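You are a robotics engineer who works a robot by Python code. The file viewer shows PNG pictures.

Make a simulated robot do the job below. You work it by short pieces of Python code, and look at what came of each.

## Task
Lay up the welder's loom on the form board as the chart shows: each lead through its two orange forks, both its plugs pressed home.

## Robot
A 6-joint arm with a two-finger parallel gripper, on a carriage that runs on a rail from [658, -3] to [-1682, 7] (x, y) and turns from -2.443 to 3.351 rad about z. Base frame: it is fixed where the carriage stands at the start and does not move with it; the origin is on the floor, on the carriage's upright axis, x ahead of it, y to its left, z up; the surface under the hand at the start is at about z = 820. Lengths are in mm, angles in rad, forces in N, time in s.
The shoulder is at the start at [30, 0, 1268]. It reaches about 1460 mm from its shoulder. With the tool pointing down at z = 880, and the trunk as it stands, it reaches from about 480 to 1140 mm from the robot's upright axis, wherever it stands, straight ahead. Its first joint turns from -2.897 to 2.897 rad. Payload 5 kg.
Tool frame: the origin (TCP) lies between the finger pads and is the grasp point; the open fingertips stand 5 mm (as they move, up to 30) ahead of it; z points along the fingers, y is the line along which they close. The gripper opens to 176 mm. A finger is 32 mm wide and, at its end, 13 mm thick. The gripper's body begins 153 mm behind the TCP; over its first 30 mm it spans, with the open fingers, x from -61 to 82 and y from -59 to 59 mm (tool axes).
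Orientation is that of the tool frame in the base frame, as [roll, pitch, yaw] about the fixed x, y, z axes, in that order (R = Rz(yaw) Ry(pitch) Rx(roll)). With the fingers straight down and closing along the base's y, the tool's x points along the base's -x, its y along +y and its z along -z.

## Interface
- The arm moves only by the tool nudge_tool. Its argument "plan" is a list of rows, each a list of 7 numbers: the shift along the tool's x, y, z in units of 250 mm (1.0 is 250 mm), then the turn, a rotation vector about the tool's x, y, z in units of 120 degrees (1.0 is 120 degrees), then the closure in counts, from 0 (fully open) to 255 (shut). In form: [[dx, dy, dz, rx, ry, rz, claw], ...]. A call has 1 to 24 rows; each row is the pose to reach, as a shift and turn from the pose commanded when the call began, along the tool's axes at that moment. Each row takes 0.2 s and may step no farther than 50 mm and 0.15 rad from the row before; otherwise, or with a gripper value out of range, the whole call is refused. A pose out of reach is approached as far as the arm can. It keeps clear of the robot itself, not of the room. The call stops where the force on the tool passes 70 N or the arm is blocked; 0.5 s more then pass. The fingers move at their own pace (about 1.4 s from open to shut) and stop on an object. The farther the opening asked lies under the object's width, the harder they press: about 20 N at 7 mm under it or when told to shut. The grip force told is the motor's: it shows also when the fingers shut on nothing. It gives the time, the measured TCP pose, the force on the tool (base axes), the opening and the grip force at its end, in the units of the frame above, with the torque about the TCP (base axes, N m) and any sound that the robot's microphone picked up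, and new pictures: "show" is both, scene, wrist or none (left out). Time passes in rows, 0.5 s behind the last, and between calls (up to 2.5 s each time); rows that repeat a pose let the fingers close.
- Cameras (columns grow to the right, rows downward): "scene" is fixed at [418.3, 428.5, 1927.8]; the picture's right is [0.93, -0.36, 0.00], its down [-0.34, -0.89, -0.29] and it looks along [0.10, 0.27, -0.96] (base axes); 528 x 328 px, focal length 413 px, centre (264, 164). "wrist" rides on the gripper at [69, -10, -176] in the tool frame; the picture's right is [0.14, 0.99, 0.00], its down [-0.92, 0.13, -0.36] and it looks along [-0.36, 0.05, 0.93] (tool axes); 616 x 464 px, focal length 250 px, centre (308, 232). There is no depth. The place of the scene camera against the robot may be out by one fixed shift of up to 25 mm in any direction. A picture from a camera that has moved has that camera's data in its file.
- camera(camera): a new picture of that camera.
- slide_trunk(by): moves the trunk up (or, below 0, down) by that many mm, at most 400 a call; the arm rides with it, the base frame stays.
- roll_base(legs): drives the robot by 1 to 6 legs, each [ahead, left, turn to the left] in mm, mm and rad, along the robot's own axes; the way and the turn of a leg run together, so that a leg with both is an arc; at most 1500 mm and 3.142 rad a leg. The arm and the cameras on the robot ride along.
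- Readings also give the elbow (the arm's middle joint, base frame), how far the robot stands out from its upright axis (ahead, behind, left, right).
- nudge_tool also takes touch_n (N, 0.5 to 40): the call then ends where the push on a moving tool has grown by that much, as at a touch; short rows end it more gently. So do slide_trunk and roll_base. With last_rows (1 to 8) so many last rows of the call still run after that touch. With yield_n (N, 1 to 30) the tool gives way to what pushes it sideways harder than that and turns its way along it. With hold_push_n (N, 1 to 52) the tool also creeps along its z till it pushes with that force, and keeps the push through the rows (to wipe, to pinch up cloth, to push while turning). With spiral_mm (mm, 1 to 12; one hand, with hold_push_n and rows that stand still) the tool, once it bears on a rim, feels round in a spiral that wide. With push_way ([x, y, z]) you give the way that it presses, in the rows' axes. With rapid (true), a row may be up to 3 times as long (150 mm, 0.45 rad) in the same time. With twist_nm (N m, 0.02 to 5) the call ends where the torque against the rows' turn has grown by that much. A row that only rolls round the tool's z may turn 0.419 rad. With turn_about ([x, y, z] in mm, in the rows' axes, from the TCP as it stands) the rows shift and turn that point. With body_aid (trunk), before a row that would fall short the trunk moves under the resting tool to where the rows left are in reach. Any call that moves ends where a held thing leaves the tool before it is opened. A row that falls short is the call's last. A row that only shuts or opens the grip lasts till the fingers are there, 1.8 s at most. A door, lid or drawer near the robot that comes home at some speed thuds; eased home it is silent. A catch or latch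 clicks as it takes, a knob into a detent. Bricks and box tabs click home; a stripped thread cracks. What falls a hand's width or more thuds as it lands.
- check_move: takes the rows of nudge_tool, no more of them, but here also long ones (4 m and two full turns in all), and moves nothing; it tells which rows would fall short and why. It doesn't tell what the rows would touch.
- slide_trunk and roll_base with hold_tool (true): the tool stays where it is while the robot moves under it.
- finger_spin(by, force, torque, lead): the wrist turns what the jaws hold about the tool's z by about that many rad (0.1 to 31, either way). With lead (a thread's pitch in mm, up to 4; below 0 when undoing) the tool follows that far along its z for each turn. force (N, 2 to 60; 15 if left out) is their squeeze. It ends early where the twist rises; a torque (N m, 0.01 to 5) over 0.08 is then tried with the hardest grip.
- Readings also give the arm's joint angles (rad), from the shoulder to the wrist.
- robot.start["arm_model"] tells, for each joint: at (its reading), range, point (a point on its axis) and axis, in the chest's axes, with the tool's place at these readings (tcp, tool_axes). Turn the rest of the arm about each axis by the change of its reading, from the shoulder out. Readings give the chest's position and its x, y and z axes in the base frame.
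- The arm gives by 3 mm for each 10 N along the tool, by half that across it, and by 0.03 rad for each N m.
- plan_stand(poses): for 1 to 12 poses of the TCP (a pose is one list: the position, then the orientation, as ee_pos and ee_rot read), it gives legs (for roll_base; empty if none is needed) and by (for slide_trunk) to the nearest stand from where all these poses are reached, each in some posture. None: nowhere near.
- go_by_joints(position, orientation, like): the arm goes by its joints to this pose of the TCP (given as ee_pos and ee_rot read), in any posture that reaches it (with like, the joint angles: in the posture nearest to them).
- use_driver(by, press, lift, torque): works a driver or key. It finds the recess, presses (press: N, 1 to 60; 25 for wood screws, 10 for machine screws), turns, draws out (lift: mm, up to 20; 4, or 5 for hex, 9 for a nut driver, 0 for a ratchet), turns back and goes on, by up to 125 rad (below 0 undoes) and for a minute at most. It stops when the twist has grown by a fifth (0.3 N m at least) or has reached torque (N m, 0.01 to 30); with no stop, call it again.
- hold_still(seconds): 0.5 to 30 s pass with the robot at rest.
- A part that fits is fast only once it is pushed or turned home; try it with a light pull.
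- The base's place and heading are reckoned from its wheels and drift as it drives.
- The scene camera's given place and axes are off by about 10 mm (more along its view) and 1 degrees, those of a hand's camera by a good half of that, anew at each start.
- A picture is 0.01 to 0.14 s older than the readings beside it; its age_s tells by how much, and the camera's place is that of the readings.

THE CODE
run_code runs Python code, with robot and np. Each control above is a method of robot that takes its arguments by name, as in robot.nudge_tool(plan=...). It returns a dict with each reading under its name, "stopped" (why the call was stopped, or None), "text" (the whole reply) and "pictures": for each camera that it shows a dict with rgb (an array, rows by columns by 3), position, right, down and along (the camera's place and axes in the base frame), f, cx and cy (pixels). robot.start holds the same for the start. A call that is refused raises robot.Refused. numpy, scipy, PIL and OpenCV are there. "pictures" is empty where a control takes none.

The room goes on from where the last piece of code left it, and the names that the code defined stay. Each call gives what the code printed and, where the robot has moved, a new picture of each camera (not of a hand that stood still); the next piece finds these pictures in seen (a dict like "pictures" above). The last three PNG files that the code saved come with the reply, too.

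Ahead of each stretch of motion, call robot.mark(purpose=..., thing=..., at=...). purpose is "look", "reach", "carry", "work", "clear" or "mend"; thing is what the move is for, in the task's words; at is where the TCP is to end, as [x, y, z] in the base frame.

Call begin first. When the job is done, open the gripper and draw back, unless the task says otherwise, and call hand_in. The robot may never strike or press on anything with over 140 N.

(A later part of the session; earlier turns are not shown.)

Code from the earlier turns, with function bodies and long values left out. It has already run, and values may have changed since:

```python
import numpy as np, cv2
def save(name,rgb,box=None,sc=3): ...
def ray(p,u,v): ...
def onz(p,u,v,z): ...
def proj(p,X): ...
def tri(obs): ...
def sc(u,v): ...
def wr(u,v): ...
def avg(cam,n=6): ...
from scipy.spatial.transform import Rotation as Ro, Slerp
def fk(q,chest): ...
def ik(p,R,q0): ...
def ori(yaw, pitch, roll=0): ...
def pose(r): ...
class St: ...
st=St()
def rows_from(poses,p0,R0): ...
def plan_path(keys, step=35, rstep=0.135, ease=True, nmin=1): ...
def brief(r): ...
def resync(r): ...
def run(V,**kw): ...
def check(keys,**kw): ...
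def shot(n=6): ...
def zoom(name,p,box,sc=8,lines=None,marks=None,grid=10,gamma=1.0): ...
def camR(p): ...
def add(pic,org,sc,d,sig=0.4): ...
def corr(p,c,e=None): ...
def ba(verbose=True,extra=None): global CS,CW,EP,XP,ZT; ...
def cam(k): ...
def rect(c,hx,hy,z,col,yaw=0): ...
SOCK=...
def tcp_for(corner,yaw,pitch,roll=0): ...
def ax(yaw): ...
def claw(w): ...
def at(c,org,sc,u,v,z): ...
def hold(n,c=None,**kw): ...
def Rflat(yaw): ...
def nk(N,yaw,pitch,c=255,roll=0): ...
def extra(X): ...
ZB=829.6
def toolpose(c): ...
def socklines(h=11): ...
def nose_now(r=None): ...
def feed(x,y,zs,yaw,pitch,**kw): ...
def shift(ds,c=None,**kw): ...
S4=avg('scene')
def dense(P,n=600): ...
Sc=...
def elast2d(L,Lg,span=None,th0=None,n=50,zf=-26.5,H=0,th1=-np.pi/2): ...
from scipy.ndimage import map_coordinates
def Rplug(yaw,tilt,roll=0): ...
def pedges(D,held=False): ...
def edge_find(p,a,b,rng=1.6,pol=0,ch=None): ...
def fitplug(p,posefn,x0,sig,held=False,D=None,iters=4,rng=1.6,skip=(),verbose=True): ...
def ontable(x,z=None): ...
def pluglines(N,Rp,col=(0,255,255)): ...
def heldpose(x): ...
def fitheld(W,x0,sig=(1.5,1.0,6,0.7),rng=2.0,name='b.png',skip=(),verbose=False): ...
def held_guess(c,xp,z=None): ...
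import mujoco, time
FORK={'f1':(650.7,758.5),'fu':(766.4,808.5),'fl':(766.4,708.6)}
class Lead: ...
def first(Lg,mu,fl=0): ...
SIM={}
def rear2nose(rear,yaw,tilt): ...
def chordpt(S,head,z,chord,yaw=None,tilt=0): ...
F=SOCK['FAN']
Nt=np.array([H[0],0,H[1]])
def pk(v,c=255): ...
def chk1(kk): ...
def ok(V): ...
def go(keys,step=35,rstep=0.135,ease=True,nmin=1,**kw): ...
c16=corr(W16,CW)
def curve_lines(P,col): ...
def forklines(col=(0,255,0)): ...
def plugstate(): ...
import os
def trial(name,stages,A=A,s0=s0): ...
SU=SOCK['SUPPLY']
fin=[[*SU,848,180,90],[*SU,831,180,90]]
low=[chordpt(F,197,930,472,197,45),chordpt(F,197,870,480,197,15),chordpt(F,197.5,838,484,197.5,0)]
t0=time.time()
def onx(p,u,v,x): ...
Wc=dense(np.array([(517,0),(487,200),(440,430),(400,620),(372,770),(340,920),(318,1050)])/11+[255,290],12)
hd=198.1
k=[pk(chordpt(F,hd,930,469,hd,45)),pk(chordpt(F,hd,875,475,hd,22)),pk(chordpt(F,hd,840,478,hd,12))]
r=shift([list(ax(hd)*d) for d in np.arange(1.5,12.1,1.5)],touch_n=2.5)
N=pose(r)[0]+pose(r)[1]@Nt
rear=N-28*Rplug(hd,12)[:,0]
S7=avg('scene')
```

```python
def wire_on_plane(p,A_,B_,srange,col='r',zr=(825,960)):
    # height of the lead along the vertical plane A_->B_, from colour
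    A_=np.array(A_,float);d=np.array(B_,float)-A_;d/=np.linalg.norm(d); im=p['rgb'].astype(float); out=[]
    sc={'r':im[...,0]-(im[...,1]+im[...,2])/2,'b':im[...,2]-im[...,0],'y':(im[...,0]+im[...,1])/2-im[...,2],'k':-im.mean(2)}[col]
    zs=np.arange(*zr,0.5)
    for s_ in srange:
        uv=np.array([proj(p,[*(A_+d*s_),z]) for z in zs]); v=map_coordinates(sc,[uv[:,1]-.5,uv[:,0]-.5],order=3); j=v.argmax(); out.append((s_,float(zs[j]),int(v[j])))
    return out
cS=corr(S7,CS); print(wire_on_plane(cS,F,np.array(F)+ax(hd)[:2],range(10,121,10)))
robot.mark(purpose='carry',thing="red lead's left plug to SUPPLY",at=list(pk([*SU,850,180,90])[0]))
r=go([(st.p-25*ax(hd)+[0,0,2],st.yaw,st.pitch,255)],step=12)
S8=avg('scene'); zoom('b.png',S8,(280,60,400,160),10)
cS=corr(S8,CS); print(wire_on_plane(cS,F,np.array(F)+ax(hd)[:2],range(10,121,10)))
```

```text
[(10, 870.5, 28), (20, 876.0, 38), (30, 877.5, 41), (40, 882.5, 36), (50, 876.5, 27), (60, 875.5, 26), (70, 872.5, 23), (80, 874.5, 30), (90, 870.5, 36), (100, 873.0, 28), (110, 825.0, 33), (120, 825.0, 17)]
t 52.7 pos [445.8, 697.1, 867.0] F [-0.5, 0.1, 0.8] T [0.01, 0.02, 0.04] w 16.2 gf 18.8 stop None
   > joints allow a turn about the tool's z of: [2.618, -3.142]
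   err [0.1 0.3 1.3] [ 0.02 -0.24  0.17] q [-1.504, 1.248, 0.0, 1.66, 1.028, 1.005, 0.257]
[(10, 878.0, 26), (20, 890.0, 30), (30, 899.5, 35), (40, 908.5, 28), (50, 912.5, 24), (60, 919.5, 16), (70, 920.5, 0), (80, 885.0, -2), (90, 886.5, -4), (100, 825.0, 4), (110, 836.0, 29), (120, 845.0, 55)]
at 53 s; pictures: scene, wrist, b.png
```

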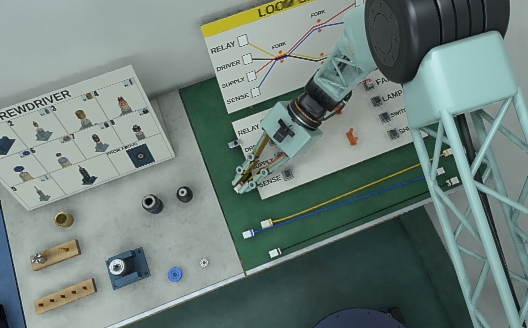

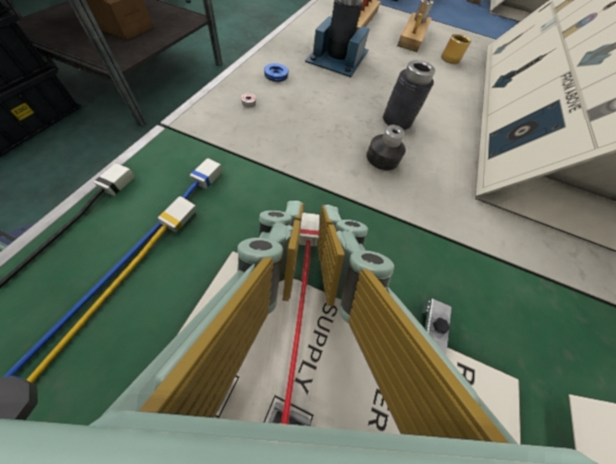

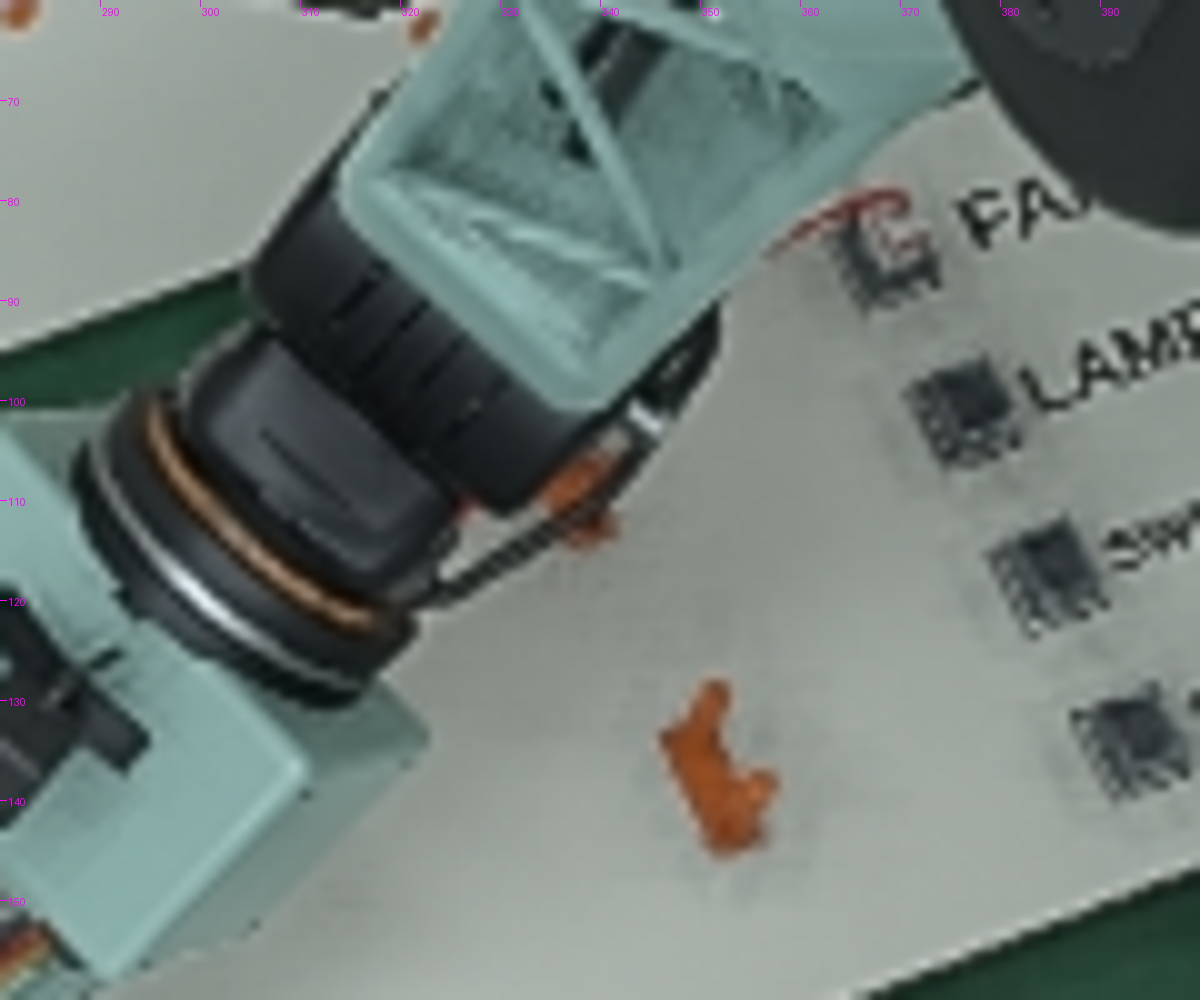

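```python
class Lead2(Lead):
    def __init__(s,L=494,Lg=100,mu=0.8,h=26,mplug=0.008,GJ=0.8,endk=1,noslip=0,damp=0.03,extra='',dt=0.001):
        s.n=n=int(round(L/h));s.h=h=L/n/1000; lam=0.03; EI=lam*9.81*(Lg/1000)**3; k=EI/h
        def J(kk): return f'<joint type="ball" stiffness="{kk}" damping="{k*damp}" armature="3e-7"/>'
        body=''
        for i in range(n):
            body+=f'<body name="s{i}" pos="{-0.014 if i==0 else -h} 0 0">'+J(endk*k if i==0 else k)+f'<geom type="capsule" fromto="0 0 0 {-h} 0 0" size="0.002" mass="{lam*h}" contype="1" conaffinity="2"/>'
        body+=f'<body name="B" pos="{-h} 0 0" euler="0 0 180">'+J(endk*k)+f'<geom type="box" pos="0.014 0 0" size="0.014 0.008 0.006" mass="{mplug}" contype="4" conaffinity="8"/><site name="nB" pos="0.028 0 0"/></body>'+'</body>'*n
        env=f'<geom type="plane" pos="0 0 {(ZB-12)/1e3}" size="3 3 1" contype="10" conaffinity="5"/><geom type="box" pos="0.7213 0.7585 {(ZB-6)/1e3}" size="0.25 0.12 0.006" contype="10" conaffinity="5"/>'+extra
        for x,y in FORK.values():
            for d in(-14,14): env+=f'<geom type="capsule" fromto="{x/1e3} {(y+d)/1e3} {ZB/1e3} {x/1e3} {(y+d)/1e3} 0.8695" size="0.004" contype="2" conaffinity="1"/>'
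            env+=f'<geom type="box" pos="{x/1e3} {y/1e3} {(ZB+1.5)/1e3}" size="0.007 0.019 0.0015" contype="2" conaffinity="1"/>'
        for x,y in SOCK.values(): env+=f'<geom type="box" pos="{x/1e3} {y/1e3} {(ZB+5.5)/1e3}" size="0.009 0.011 0.0055" contype="2" conaffinity="1"/>'
        xml=f'<mujoco><option timestep="0.001" integrator="implicitfast" cone="elliptic" impratio="20" noslip_iterations="{noslip}"/><default><geom friction="{mu} 0 0" solref="0.004 1"/></default><worldbody>{env}<body name="mA" mocap="true"><site name="mA"/></body><body name="mB" mocap="true"><site name="mB"/></body><body name="A"><freejoint/><geom type="box" size="0.014 0.008 0.006" mass="{mplug}" contype="4" conaffinity="8"/><site name="nA" pos="0.014 0 0"/>{body}</body></worldbody><equality><weld site1="nA" site2="mA" solref="0.004 1" solimp="0.99 0.999 0.001" torquescale="0.1"/><weld site1="nB" site2="mB" solref="0.004 1" solimp="0.99 0.999 0.001" torquescale="0.1" active="false"/></equality></mujoco>'
        s.m=mujoco.MjModel.from_xml_string(xml); s.d=mujoco.MjData(s.m); s.ids=[s.m.body(f's{i}').id for i in range(n)]+[s.m.body('B').id]
    def lay(s,N,yaw,lineyaw):
        s.d.qpos[:3]=(np.array(N)-14*ax(yaw))/1e3; s.d.qpos[3:7]=s.q(yaw,0); s.d.qpos[7:11]=s.q(lineyaw-yaw,0); s.cur=[np.r_[N,yaw,0],None]; s.setm(0,s.cur[0]); s.wait(0.3)
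    def rep(s,t=''): P=s.pts(); m=s.n//2; print(t,'x766',s.cross(766.4),'x651',s.cross(650.7),'peakR',P[:m][P[:m,2].argmax()].round(),'peakL',P[m:][P[m:,2].argmax()].round())
OA=np.array([(860,839,906),(840,838,920),(824,836,922),(810,835,918),(796,832,915),(783,828,912),(771,824,905),(760,818,898),(750,812,890),(741,806,880),(731,798,872),(722,789,864),(714,779,856),(707,768,850),(700,757,844)],float)
OA=np.r_[OA,[onz(corr(S4,CS),*Sc[i],832) for i in (360,400,440,480,520)]]; print(OA[-5:].round())
for Lg,mu,endk in((90,1,1),(100,1,1),(115,1,1),(130,1,1),(100,1,2),(115,1,2),(100,.4,2),(115,.4,1)):
    t0=time.time(); A=Lead2(Lg=Lg,mu=mu,endk=endk); A.lay([1030,643,ZB-6],7.8,3.8)
    A.move(0,[[1025,645,870,7.8,4],[985,690,960,6,25],[925,780,1000,2,58],[888,836,930,0,86],[882,839,868,0,90],[881.6,839.3,831,0,90]],v=140)
    P=dense(A.pts()); e=np.linalg.norm(OA[:,None]-P[None],axis=2).min(1); A.rep(f'{Lg} {mu} {endk}'); print('     ',e.round(),(A.d.site('nB').xpos*1e3).round(),round(time.time()-t0,1))
```

```text
[[676. 720. 832.]
 [657. 695. 832.]
 [635. 672. 832.]
 [611. 653. 832.]
 [585. 638. 832.]]
90 1 1 x766 [[806.0, 876.0]] x651 [[662.0, 832.0]] peakR [823. 833. 902.] peakL [723. 743. 837.]
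      [13. 20. 20. 18. 18. 21. 21. 21. 22. 22. 24. 26. 27. 27. 27. 27. 23. 17.
 12.  9.] [485. 603. 824.] 3.1
100 1 1 x766 [[799.0, 891.0]] x651 [[667.0, 832.0]] peakR [829. 829. 910.] peakL [720. 747. 848.]
      [ 9. 14. 14. 14. 15. 17. 18. 19. 20. 21. 23. 24. 24. 23. 23. 20. 17. 13.
  9.  6.] [485. 602. 824.] 2.9
115 1 1 x766 [[729.0, 897.0]] x651 [[663.0, 837.0]] peakR [831. 787. 924.] peakL [740. 710. 877.]
      [18. 31. 40. 49. 57. 64. 71. 75. 78. 81. 82. 80. 77. 72. 66. 45. 28. 15.
  6.  1.] [485. 598. 826.] 2.4
130 1 1 x766 [[722.0, 906.0]] x651 [[668.0, 845.0]] peakR [817. 764. 926.] peakL [740. 706. 889.]
      [21. 35. 44. 54. 62. 70. 78. 83. 87. 90. 90. 88. 85. 78. 72. 48. 29. 13.
  4.  5.] [487. 594. 828.] 2.1
100 1 2 x766 [[789.0, 895.0]] x651 [[679.0, 832.0]] peakR [814. 816. 918.] peakL [724. 750. 856.]
      [ 6. 12. 15. 19. 22. 24. 27. 28. 28. 30. 30. 29. 28. 25. 23. 15.  9.  4.
  0.  2.] [488. 601. 824.] 2.4
115 1 2 x766 [[798.0, 911.0]] x651 [[705.0, 836.0]] peakR [814. 819. 923.] peakL [712. 762. 871.]
      [ 5. 10. 13. 17. 20. 21. 24. 24. 25. 26. 26. 24. 23. 20. 18. 13. 12. 14.
 13. 11.] [486. 601. 824.] 2.1
100 0.4 2 x766 [[797.0, 897.0]] x651 [[668.0, 832.0]] peakR [813. 822. 919.] peakL [725. 755. 855.]
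      [ 3.  8. 10. 13. 16. 17. 20. 20. 21. 23. 24. 25. 25. 23. 22. 19. 16. 13.
  9.  7.] [497. 601. 824.] 2.8
115 0.4 1 x766 [[744.0, 893.0]] x651 [[661.0, 838.0]] peakR [818. 788. 913.] peakL [726. 711. 867.]
      [19. 30. 36. 42. 48. 53. 58. 61. 64. 67. 68. 67. 65. 61. 58. 41. 28. 18.
 11.  8.] [473. 588. 824.] 2.7
at 53 s; pictures: none, as the robot has not moved
```

```python
def pin(A,targets,T=1.5,kp=30,fmax=1.5,release=0.7):
    # pull chosen nodes toward points, then let go slowly
    P0={i:A.d.xpos[A.ids[i]].copy() for i in targets}
    N=int(T*200)
    for t in range(N+int(release*200)):
        g=1 if t<N else 1-(t-N)/(release*200)
        for i,path in targets.items():
            W=np.r_[[P0[i]],np.array(path,float)/1e3]; u=min(1,t/(0.8*N))*(len(W)-1); j=min(int(u),len(W)-2); tg=W[j]+(W[j+1]-W[j])*(u-j)
            b=A.ids[i]; v=np.zeros(6); mujoco.mj_objectVelocity(A.m,A.d,mujoco.mjtObj.mjOBJ_XBODY,b,v,0)
            f=kp*(tg-A.d.xpos[b])-0.12*v[3:]; f*=min(1,fmax/(np.linalg.norm(f)+1e-9))*g
            A.d.xfrc_applied[b,:3]=f; A.d.xfrc_applied[b,3:]=np.cross(A.d.xpos[b]-A.d.xipos[b],f)
        mujoco.mj_step(A.m,A.d,5)
        if t==N-1: A.rep('    held')
    A.d.xfrc_applied[:]=0
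def plugged(L,Lg,mu,endk,SR,SL,**kw):
    A=Lead2(L=L,Lg=Lg,mu=mu,endk=endk,**kw); A.lay([1000,SR[1],ZB+120],0,0); A.d.qpos[2]+=0; 
    return A
def plugged(L,Lg,mu,endk,SR,SL,**kw):
    A=Lead2(L=L,Lg=Lg,mu=mu,endk=endk,**kw); yaw=np.degrees(np.arctan2(SR[1]-SL[1],SR[0]-SL[0])); c=(np.array(SR)+SL)/2
    N=np.r_[c+ax(yaw)[:2]*(L/2+28),950]
    A.d.qpos[:3]=(N-14*ax(yaw))/1e3; A.d.qpos[3:7]=A.q(yaw,0); A.cur=[np.r_[N,yaw,0],None]; A.setm(0,A.cur[0]); mujoco.mj_forward(A.m,A.d); A.grabB()
    a0,b0=A.cur; a1=np.r_[SR,831,0,90]; b1=np.r_[SL,831,180,90]
    for t in np.linspace(0,1,400):
        u=t*t*(3-2*t); w=np.array([u*u,u*u,u**3,u,u]); A.setm(0,a0+(a1-a0)*w); A.setm(1,b0+(b1-b0)*w); mujoco.mj_step(A.m,A.d,5)
    A.cur=[a1,b1]; A.wait(1); return A
for Lg in (85,100,115):
    A=plugged(494,Lg,1,1,F,SU); A.rep(f'Lg {Lg}'); s1=A.state()
    for i,j in((7,12),(6,12),(8,13),(6,13),(6,11)):
        A.restore(s1); print('  ',i,j)
        pin(A,{i:[[766,808,900],[766,808,836]],j:[[651,758,900],[651,758,836]]},kp=15); A.wait(2); A.rep('    free')
```

```text
Lg 85 x766 [[815.0, 845.0]] x651 [[701.0, 882.0]] peakR [841. 845. 916.] peakL [613. 702. 899.]
   7 12
    held x766 [[810.0, 840.0]] x651 [[754.0, 844.0]] peakR [835. 837. 910.] peakL [597. 720. 916.]
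    free x766 [[864.0, 865.0]] x651 [[696.0, 880.0]] peakR [822. 865. 892.] peakL [616. 700. 894.]
   6 12
    held x766 [[809.0, 839.0]] x651 [[753.0, 840.0]] peakR [855. 832. 900.] peakL [594. 704. 913.]
    free x766 [[838.0, 874.0]] x651 [[752.0, 840.0]] peakR [824. 848. 902.] peakL [592. 707. 916.]
   8 13
    held x766 [[813.0, 839.0]] x651 [[757.0, 844.0]] peakR [844. 863. 914.] peakL [582. 735. 904.]
    free x766 [[814.0, 838.0]] x651 [[714.0, 887.0]] peakR [845. 859. 917.] peakL [617. 713. 901.]
   6 13
    held x766 [[812.0, 836.0]] x651 [[756.0, 836.0]] peakR [838. 822. 908.] peakL [598. 719. 913.]
    free x766 [[852.0, 874.0]] x651 [[753.0, 838.0]] peakR [828. 859. 903.] peakL [598. 714. 911.]
   6 11
    held x766 [[809.0, 841.0]] x651 [[755.0, 842.0]] peakR [848. 830. 895.] peakL [584. 709. 923.]
    free x766 [[816.0, 869.0]] x651 [[755.0, 843.0]] peakR [823. 830. 899.] peakL [583. 708. 923.]
Lg 100 x766 [[816.0, 849.0]] x651 [[708.0, 891.0]] peakR [842. 842. 918.] peakL [612. 708. 906.]
   7 12
    held x766 [[811.0, 844.0]] x651 [[753.0, 851.0]] peakR [836. 837. 911.] peakL [595. 725. 919.]
    free x766 [[803.0, 875.0]] x651 [[665.0, 872.0]] peakR [823. 832. 903.] peakL [606. 685. 894.]
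   6 12
    held x766 [[810.0, 842.0]] x651 [[753.0, 844.0]] peakR [830. 828. 901.] peakL [591. 713. 920.]
    free x766 [[829.0, 880.0]] x651 [[752.0, 845.0]] peakR [827. 841. 907.] peakL [589. 716. 921.]
   8 13
    held x766 [[814.0, 844.0]] x651 [[755.0, 850.0]] peakR [847. 854. 920.] peakL [607. 738. 905.]
    free x766 [[809.0, 843.0]] x651 [[713.0, 887.0]] peakR [844. 862. 917.] peakL [622. 715. 897.]
   6 13
    held x766 [[812.0, 836.0]] x651 [[754.0, 837.0]] peakR [837. 829. 909.] peakL [597. 722. 914.]
    free x766 [[837.0, 887.0]] x651 [[752.0, 842.0]] peakR [832. 848. 913.] peakL [596. 721. 915.]
   6 11
    held x766 [[810.0, 844.0]] x651 [[754.0, 850.0]] peakR [849. 832. 896.] peakL [607. 720. 928.]
    free x766 [[817.0, 871.0]] x651 [[753.0, 852.0]] peakR [823. 831. 900.] peakL [605. 721. 929.]
Lg 115 x766 [[706.0, 969.0]] x651 [[691.0, 958.0]] peakR [783. 715. 968.] peakL [736. 694. 970.]
   7 12
    held x766 [[812.0, 849.0]] x651 [[752.0, 858.0]] peakR [837. 838. 912.] peakL [593. 728. 921.]
    free x766 [[685.0, 949.0]] x651 [[678.0, 943.0]] peakR [788. 697. 948.] peakL [741. 675. 949.]
   6 12
    held x766 [[811.0, 845.0]] x651 [[752.0, 850.0]] peakR [830. 831. 902.] peakL [587. 720. 923.]
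    free x766 [[830.0, 879.0]] x651 [[752.0, 852.0]] peakR [826. 842. 906.] peakL [586. 722. 924.]
   8 13
    held x766 [[814.0, 849.0]] x651 [[754.0, 857.0]] peakR [849. 849. 923.] peakL [607. 737. 906.]
    free x766 [[808.0, 849.0]] x651 [[712.0, 891.0]] peakR [845. 862. 918.] peakL [622. 714. 899.]
   6 13
    held x766 [[812.0, 839.0]] x651 [[752.0, 843.0]] peakR [834. 840. 908.] peakL [593. 733. 918.]
    free x766 [[684.0, 948.0]] x651 [[677.0, 943.0]] peakR [788. 697. 947.] peakL [741. 675. 949.]
   6 11
    held x766 [[811.0, 847.0]] x651 [[753.0, 858.0]] peakR [849. 834. 896.] peakL [605. 726. 931.]
    free x766 [[684.0, 948.0]] x651 [[677.0, 942.0]] peakR [788. 697. 947.] peakL [741. 675. 948.]
at 53 s; pictures: none, as the robot has not moved
```

```python
class Lead3(Lead2):
    def __init__(s,L=494,Lg=100,mu=0.8,h=26,mplug=0.008,GJ=0.8,endk=1,ky=None,kf=0,damp=0.03,extra='',noslip=0):
        s.n=n=int(round(L/h));s.h=h=L/n/1000; lam=0.03; EI=lam*9.81*(Lg/1000)**3; k=EI/h; s.ky=ky
        def J(kk): return ''.join(f'<joint type="hinge" axis="{a}" stiffness="{kk*(GJ if j==0 else 1)}" damping="{k*damp}" armature="3e-7" frictionloss="{kf*EI}" solreffriction="0.002 1" solimpfriction="0.9999 0.9999 0.001"/>' for j,a in enumerate(("1 0 0","0 0 1","0 1 0")))
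        body=''
        for i in range(n):
            body+=f'<body name="s{i}" pos="{-0.014 if i==0 else -h} 0 0">'+J(endk*k if i==0 else k)+f'<geom type="capsule" fromto="0 0 0 {-h} 0 0" size="0.002" mass="{lam*h}" contype="1" conaffinity="2"/>'
        body+=f'<body name="B" pos="{-h} 0 0" euler="0 0 180">'+J(endk*k)+f'<geom type="box" pos="0.014 0 0" size="0.014 0.008 0.006" mass="{mplug}" contype="4" conaffinity="8"/><site name="nB" pos="0.028 0 0"/></body>'+'</body>'*n
        env=f'<geom type="plane" pos="0 0 {(ZB-12)/1e3}" size="3 3 1" contype="10" conaffinity="5"/><geom type="box" pos="0.7213 0.7585 {(ZB-6)/1e3}" size="0.25 0.12 0.006" contype="10" conaffinity="5"/>'+extra
        for x,y in FORK.values():
            for d in(-14,14): env+=f'<geom type="capsule" fromto="{x/1e3} {(y+d)/1e3} {ZB/1e3} {x/1e3} {(y+d)/1e3} 0.8695" size="0.004" contype="2" conaffinity="1"/>'
            env+=f'<geom type="box" pos="{x/1e3} {y/1e3} {(ZB+1.5)/1e3}" size="0.007 0.019 0.0015" contype="2" conaffinity="1"/>'
        for x,y in SOCK.values(): env+=f'<geom type="box" pos="{x/1e3} {y/1e3} {(ZB+5.5)/1e3}" size="0.009 0.011 0.0055" contype="2" conaffinity="1"/>'
        xml=f'<mujoco><option timestep="0.001" integrator="implicitfast" cone="elliptic" impratio="20" noslip_iterations="{noslip}"/><default><geom friction="{mu} 0 0" solref="0.004 1"/></default><worldbody>{env}<body name="mA" mocap="true"><site name="mA"/></body><body name="mB" mocap="true"><site name="mB"/></body><body name="A"><freejoint/><geom type="box" size="0.014 0.008 0.006" mass="{mplug}" contype="4" conaffinity="8"/><site name="nA" pos="0.014 0 0"/>{body}</body></worldbody><equality><weld site1="nA" site2="mA" solref="0.004 1" solimp="0.99 0.999 0.001" torquescale="0.1"/><weld site1="nB" site2="mB" solref="0.004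 1" solimp="0.99 0.999 0.001" torquescale="0.1" active="false"/></equality></mujoco>'
        s.m=mujoco.MjModel.from_xml_string(xml); s.d=mujoco.MjData(s.m); s.ids=[s.m.body(f's{i}').id for i in range(n)]+[s.m.body('B').id]
    def step(s,n=5):
        mujoco.mj_step(s.m,s.d,n)
        if s.ky:
            q=s.d.qpos[7:].reshape(-1,3); q0=s.m.qpos_spring[7:].reshape(-1,3); e=q-q0; m=np.linalg.norm(e[:,1:],axis=1); lim=s.ky*s.h
            q0[:,1:]+=e[:,1:]*(np.maximum(m-lim,0)/(m+1e-12))[:,None]
    def wait(s,t):
        for i in range(int(t*200)): s.step()
    def lay(s,N,yaw,lineyaw):
        s.d.qpos[:3]=(np.array(N)-14*ax(yaw))/1e3; s.d.qpos[3:7]=s.q(yaw,0); s.d.qpos[8]=np.radians(lineyaw-yaw); s.cur=[np.r_[N,yaw,0],None]; s.setm(0,s.cur[0]); s.wait(0.3)
    def move(s,i,keys,v=140,settle=0.5):
        from scipy.interpolate import PchipInterpolator
        K=np.array([s.cur[i]]+[np.array(k,float) for k in keys]); T=np.r_[0,np.cumsum([max(np.linalg.norm((b-a)[:3])/v,np.linalg.norm((b-a)[3:])/60,.05) for a,b in zip(K[:-1],K[1:])])]
        X=PchipInterpolator(T,K)(np.linspace(0,T[-1],int(T[-1]*200))); Q=Ro.from_euler('ZYX',np.c_[X[:,3:5],0*X[:,0]],degrees=True).as_quat()[:,[3,0,1,2]]
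        for x,q in zip(X,Q): s.d.mocap_pos[i]=x[:3]/1e3; s.d.mocap_quat[i]=q; s.step()
        s.cur[i]=K[-1]; s.wait(settle)
    def state(s): return Lead.state(s)+(s.m.qpos_spring.copy(),)
    def restore(s,x): Lead.restore(s,x); s.m.qpos_spring[:]=x[2]
def runA(**kw):
    t0=time.time(); A=Lead3(**kw); A.lay([1030,643,ZB-6],7.8,3.8)
    A.move(0,[[1025,645,870,7.8,4],[985,690,960,6,25],[925,780,1000,2,58],[888,836,930,0,86],[882,839,868,0,90],[881.6,839.3,831,0,90]])
    P=dense(A.pts()); e=np.linalg.norm(OA[:,None]-P[None],axis=2).min(1)
    roll=Ro.from_matrix(A.d.site('nB').xmat.reshape(3,3)).as_euler('ZYX',degrees=True)
    print(kw,'rms',np.sqrt((e**2).mean()).round(1),A.cross(825),A.cross(766),A.cross(722),(A.d.site('nB').xpos*1e3).round(),roll.round(),round(time.time()-t0,1)); return A
print('seen: x825 [836,922] x766 [821,902] x722 [789,864] nose [502,608] yaw -160 tilt 9')
for kw in [dict(Lg=105,mu=1,endk=2,GJ=5,mplug=.03),dict(Lg=105,mu=1,endk=2,GJ=.01),dict(Lg=105,mu=1,endk=2,kf=2),dict(Lg=90,mu=1,endk=2,kf=5),dict(Lg=75,mu=1,endk=2,kf=12),dict(Lg=130,mu=1,endk=2,ky=8),dict(Lg=110,mu=1,endk=2,ky=15),dict(Lg=160,mu=1,endk=2,ky=4)]: runA(**kw)
```

```text
seen: x825 [836,922] x766 [821,902] x722 [789,864] nose [502,608] yaw -160 tilt 9
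{'Lg': 105, 'mu': 1, 'endk': 2, 'GJ': 5, 'mplug': 0.03} rms 10.1 [[829.0, 914.0]] [[809.0, 898.0]] [[779.0, 866.0]] [483. 605. 824.] [-161.    1.   -0.] 1.9
{'Lg': 105, 'mu': 1, 'endk': 2, 'GJ': 0.01} rms 65.6 [[759.0, 909.0]] [[712.0, 866.0]] [[692.0, 843.0]] [487. 600. 824.] [-158.    4.   -0.] 1.9
{'Lg': 105, 'mu': 1, 'endk': 2, 'kf': 2} rms 18.7 [[821.0, 919.0]] [[793.0, 900.0]] [[759.0, 865.0]] [487. 602. 824.] [-160.    3.   -0.] 9.0
{'Lg': 90, 'mu': 1, 'endk': 2, 'kf': 5} rms 18.8 [[825.0, 913.0]] [[793.0, 883.0]] [[751.0, 847.0]] [488. 602. 824.] [-162.    1.   -0.] 9.5
{'Lg': 75, 'mu': 1, 'endk': 2, 'kf': 12} rms 27.1 [[826.0, 903.0]] [[785.0, 863.0]] [[737.0, 835.0]] [488. 602. 824.] [-163.    1.   -0.] 8.4
{'Lg': 130, 'mu': 1, 'endk': 2, 'ky': 8} rms 21.6 [[842.0, 890.0]] [[815.0, 869.0]] [[778.0, 844.0]] [489. 602. 824.] [-155.    6.   -0.] 2.1
{'Lg': 110, 'mu': 1, 'endk': 2, 'ky': 15} rms 18.1 [[841.0, 894.0]] [[826.0, 876.0]] [[788.0, 848.0]] [488. 601. 824.] [-159.    4.    0.] 2.0
{'Lg': 160, 'mu': 1, 'endk': 2, 'ky': 4} rms 35.2 [[835.0, 873.0]] [[816.0, 854.0]] [[792.0, 839.0]] [487. 586. 824.] [-140.    6.    0.] 2.0
at 53 s; pictures: none, as the robot has not moved
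```

```python
cS=corr(S8,CS)
OD=np.array([(895,194),(870,195),(840,208),(800,235),(770,258),(465,510)])/10+[280,60]
OC=np.array([(888,244),(860,262),(800,316),(745,366),(680,422),(585,500)])/6+[220,40]
OB=np.array([(517,0),(487,200),(440,430),(400,620),(372,770),(340,920),(316,1052)])/11+[255,290]
print([onz(cS,*OD[-1],z).round() for z in (835,850,870,890)])
def projN(p,P):
    d=P-p['position']; a=d@p['along']; return np.c_[p['cx']+p['f']*(d@p['right'])/a,p['cy']+p['f']*(d@p['down'])/a]
def dist(O,P): return np.linalg.norm(O[:,None]-P[None],axis=2).min(1)
def replay(kw):
    A=Lead3(L=496,**kw); A.lay([1030,643,ZB-6],7.8,3.9)
    A.move(0,[[1025,645,870,7.8,4],[985,690,960,6,25],[925,780,1000,2,58],[888,836,930,0,86],[882,839,868,0,90],[881.6,839.3,831,0,90]])
    o={}; P=dense(A.pts()); o['A']=np.sqrt((dist(OA,P)**2).mean()); o['xB']=A.d.site('nB').xpos[0]*1e3
    A.grabB(); A.move(1,[[506,599,825,202,9],chordpt(F,211.5,865,438,203,12),chordpt(F,211,920,455,205,22),chordpt(F,209.2,985,461,204,35),chordpt(F,203.5,995,462,201,58),chordpt(F,197.5,985,462,197.5,75)],v=180)
    uv=projN(c16,dense(A.pts())); o['B']=np.sqrt((dist(OB,uv)**2).mean()); o['Bpk']=uv[:,1].max()-385.6
    A.move(1,[chordpt(F,hd,930,469,hd,45),chordpt(F,hd,875,475,hd,22),chordpt(F,hd,840,478,hd,12),chordpt(F,hd,840,488,hd,12)])
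    o['C']=np.sqrt((dist(OC,projN(cS,dense(A.pts())))**2).mean())
    A.move(1,[chordpt(F,hd,842,464,hd,12)],v=50)
    o['D']=np.sqrt((dist(OD,projN(cS,dense(A.pts())))**2).mean()); o['fu']=A.cross(766.4); o['f1']=A.cross(650.7)
    return A,o
rng=np.random.default_rng(0); RES=[]
def search(n,gen):
    for i in range(n):
        kw=gen()
        try: A,o=replay(kw)
        except Exception as e: continue
        o['cost']=(o['A']/8)**2+((o['xB']-502)/10)**2+(o['B']/2)**2+(o['Bpk']/2)**2+(o['C']/1)**2+(o['D']/1.2)**2; RES.append((o['cost'],kw,o))
def show(n=12):
    for c,kw,o in sorted(RES,key=lambda x:x[0])[:n]: print(round(c,1),kw,{k:(round(float(v),1) if not isinstance(v,list) else v) for k,v in o.items() if k!='cost'})
gen=lambda:dict(Lg=round(rng.uniform(90,170)),mu=round(rng.uniform(.4,1.2),1),endk=int(rng.choice([1,2])),GJ=float(rng.choice([.7,2,5])),mplug=float(rng.choice([.004,.008,.02])),ky=[None,8,12,16,20,28,40][rng.integers(7)])
t0=time.time(); search(20,gen); print(time.time()-t0); show()
```

```text
[array([735., 810., 835.]), array([731., 804., 850.]), array([725., 797., 870.]), array([719., 790., 890.])]
65.59684562683105
13.9 {'Lg': 114, 'mu': 0.9, 'endk': 2, 'GJ': 0.7, 'mplug': 0.02, 'ky': 40} {'A': 18.4, 'xB': 482.8, 'B': 0.8, 'Bpk': 3.7, 'C': 1.1, 'D': 0.5, 'fu': [[806.0, 898.0]], 'f1': [[766.0, 854.0]]}
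15.7 {'Lg': 119, 'mu': 0.5, 'endk': 2, 'GJ': 2.0, 'mplug': 0.02, 'ky': 40} {'A': 21.0, 'xB': 488.8, 'B': 1.5, 'Bpk': 4.2, 'C': 1.4, 'D': 0.5, 'fu': [[807.0, 900.0]], 'f1': [[766.0, 856.0]]}
18.4 {'Lg': 122, 'mu': 0.6, 'endk': 2, 'GJ': 0.7, 'mplug': 0.008, 'ky': 20} {'A': 21.3, 'xB': 489.7, 'B': 0.4, 'Bpk': 5.1, 'C': 1.8, 'D': 0.3, 'fu': [[806.0, 903.0]], 'f1': [[766.0, 858.0]]}
22.7 {'Lg': 101, 'mu': 1.0, 'endk': 2, 'GJ': 2.0, 'mplug': 0.008, 'ky': 12} {'A': 26.9, 'xB': 485.2, 'B': 2.1, 'Bpk': -5.2, 'C': 0.5, 'D': 0.9, 'fu': [[816.0, 846.0]], 'f1': [[766.0, 835.0]]}
25.3 {'Lg': 136, 'mu': 0.7, 'endk': 2, 'GJ': 2.0, 'mplug': 0.008, 'ky': 12} {'A': 19.6, 'xB': 489.0, 'B': 1.9, 'Bpk': -0.7, 'C': 3.4, 'D': 2.7, 'fu': [[824.0, 886.0]], 'f1': [[785.0, 850.0]]}
28.5 {'Lg': 159, 'mu': 0.4, 'endk': 2, 'GJ': 5.0, 'mplug': 0.02, 'ky': 8} {'A': 24.7, 'xB': 474.9, 'B': 2.2, 'Bpk': -1.0, 'C': 3.1, 'D': 0.7, 'fu': [[816.0, 868.0]], 'f1': [[781.0, 837.0]]}
28.7 {'Lg': 126, 'mu': 1.0, 'endk': 2, 'GJ': 0.7, 'mplug': 0.02, 'ky': None} {'A': 33.1, 'xB': 482.6, 'B': 1.8, 'Bpk': 4.6, 'C': 1.3, 'D': 0.3, 'fu': [[805.0, 906.0]], 'f1': [[766.0, 866.0]]}
32.7 {'Lg': 145, 'mu': 0.9, 'endk': 2, 'GJ': 5.0, 'mplug': 0.02, 'ky': 12} {'A': 26.0, 'xB': 483.1, 'B': 1.5, 'Bpk': -0.7, 'C': 3.3, 'D': 3.2, 'fu': [[826.0, 888.0]], 'f1': [[788.0, 853.0]]}
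37.3 {'Lg': 160, 'mu': 0.4, 'endk': 2, 'GJ': 2.0, 'mplug': 0.008, 'ky': 8} {'A': 25.6, 'xB': 472.8, 'B': 3.4, 'Bpk': -0.7, 'C': 3.1, 'D': 2.9, 'fu': [[828.0, 876.0]], 'f1': [[791.0, 847.0]]}
46.8 {'Lg': 121, 'mu': 1.1, 'endk': 1, 'GJ': 0.7, 'mplug': 0.02, 'ky': 20} {'A': 15.6, 'xB': 480.2, 'B': 4.6, 'Bpk': -3.0, 'C': 3.2, 'D': 5.4, 'fu': [[839.0, 888.0]], 'f1': [[805.0, 840.0]]}
48.3 {'Lg': 133, 'mu': 1.1, 'endk': 1, 'GJ': 5.0, 'mplug': 0.02, 'ky': None} {'A': 26.1, 'xB': 480.7, 'B': 1.2, 'Bpk': 6.1, 'C': 4.1, 'D': 3.1, 'fu': [[820.0, 907.0]], 'f1': [[783.0, 865.0]]}
52.3 {'Lg': 155, 'mu': 1.1, 'endk': 2, 'GJ': 2.0, 'mplug': 0.02, 'ky': 28} {'A': 44.8, 'xB': 483.6, 'B': 0.4, 'Bpk': 6.7, 'C': 2.3, 'D': 1.3, 'fu': [[808.0, 916.0]], 'f1': [[770.0, 886.0]]}
at 53 s; pictures: none, as the robot has not moved
```

```python
k=[pk(chordpt(F,hd,850,468,hd-2,45)),pk(chordpt(F,hd,864,464,hd-6,85))]
r=go(k,step=22,rstep=0.12)
W17=shot(); c17=corr(W17,CW)
zoom('a.png',c17,(240,230,380,410),7,gamma=.8)
```

```text
t 56.4 pos [419.7, 689.8, 876.3] F [0.0, -0.2, 0.5] T [-0.01, -0.04, 0.02] w 16.2 gf 19.6 stop None
   > joints allow a turn about the tool's z of: [0.349, -5.585]
   err [-0.4 -1.  -0.4] [0.33 0.13 0.33] q [-2.044, 1.065, 0.0, 1.841, -0.867, 0.482, 2.641]
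at 56 s; pictures: scene, wrist, a.png
```

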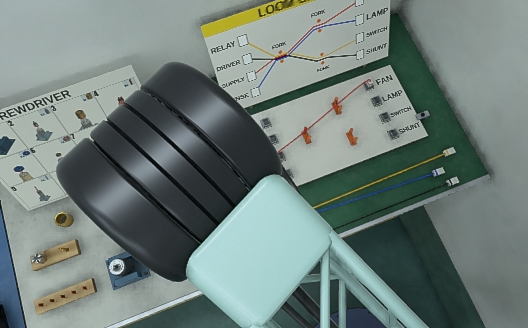

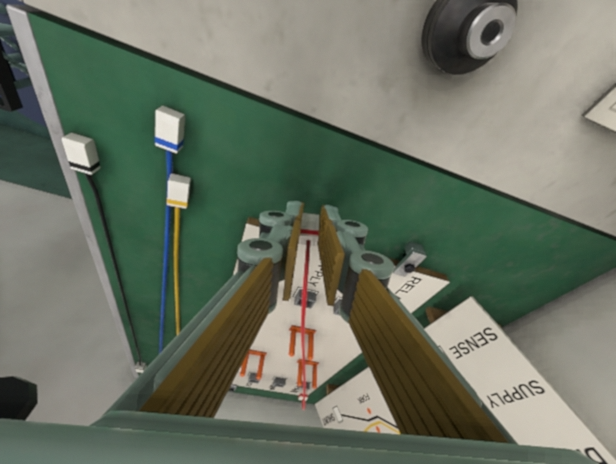

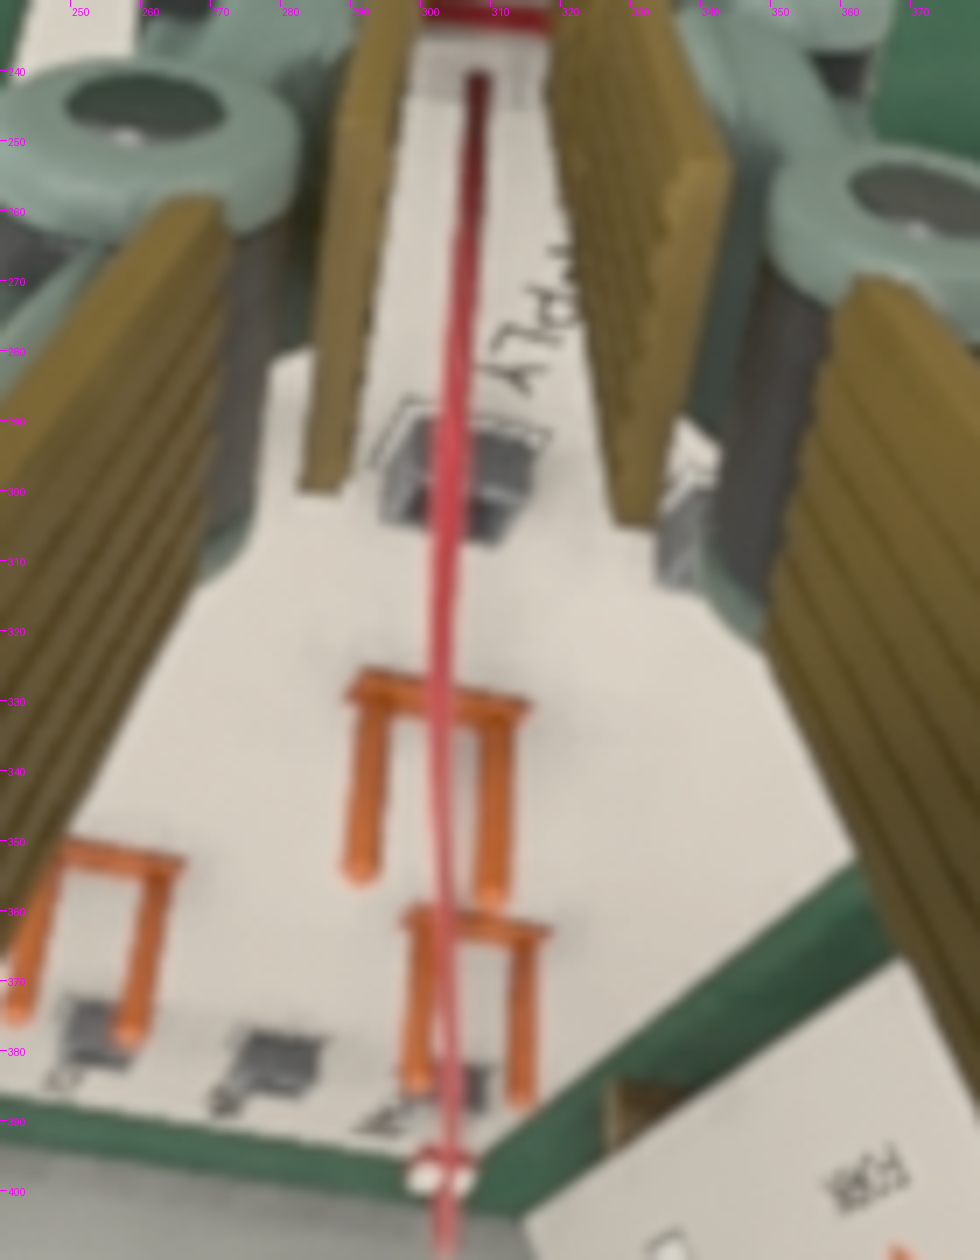

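```python
S9=avg('scene',12); cS=corr(S9,CS)
def score(p,col):
    im=p['rgb'].astype(float); R_,G_,B_=im[...,0],im[...,1],im[...,2]
    return {'r':(R_-G_)-1.2*np.maximum(G_-B_,0),'b':B_-R_,'y':np.minimum(R_,G_+25)-B_-np.maximum(R_-G_-30,0)*1.5,'k':110-im.mean(2)}[col]
def samp(p,sc,P):
    uv=projN(p,P); return map_coordinates(sc,[uv[:,1]-.5,uv[:,0]-.5],order=1)
def wire3d(views,xs,col='r',yr=(660,880),zr=(830,960),top=1):
    Y,Z=np.meshgrid(np.arange(*yr,0.5),np.arange(*zr,1.0)); scs=[cv2.GaussianBlur(score(p,col),(0,0),0.6) for p in views]; out=[]
    for x in xs:
        P=np.c_[np.full(Y.size,x),Y.ravel(),Z.ravel()]; v=np.prod([np.maximum(samp(p,sc,P),0) for p,sc in zip(views,scs)],0)**(1/len(views)); j=v.argmax(); out.append((x,P[j,1],P[j,2],round(v[j])))
    return np.array(out)
print(wire3d([cS,c17],range(600,880,15)))
zoom('b.png',cS,(275,65,395,165),10,forklines())
```

```text
[[600.  747.  879.   31. ]
 [615.  752.  875.   32. ]
 [630.  756.5 884.   45. ]
 [645.  762.5 877.   70. ]
 [660.  767.5 871.   46. ]
 [675.  773.  872.   35. ]
 [690.  778.  876.   36. ]
 [705.  783.  872.   37. ]
 [720.  788.5 876.   34. ]
 [735.  794.  878.   43. ]
 [750.  800.5 873.   73. ]
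 [765.  806.  868.   60. ]
 [780.  810.5 880.   39. ]
 [795.  816.  876.   44. ]
 [810.  822.  872.   36. ]
 [825.  825.  881.   36. ]
 [840.  830.  879.   36. ]
 [855.  835.5 876.   45. ]
 [870.  840.  870.   45. ]]
at 56 s; pictures: b.png
```

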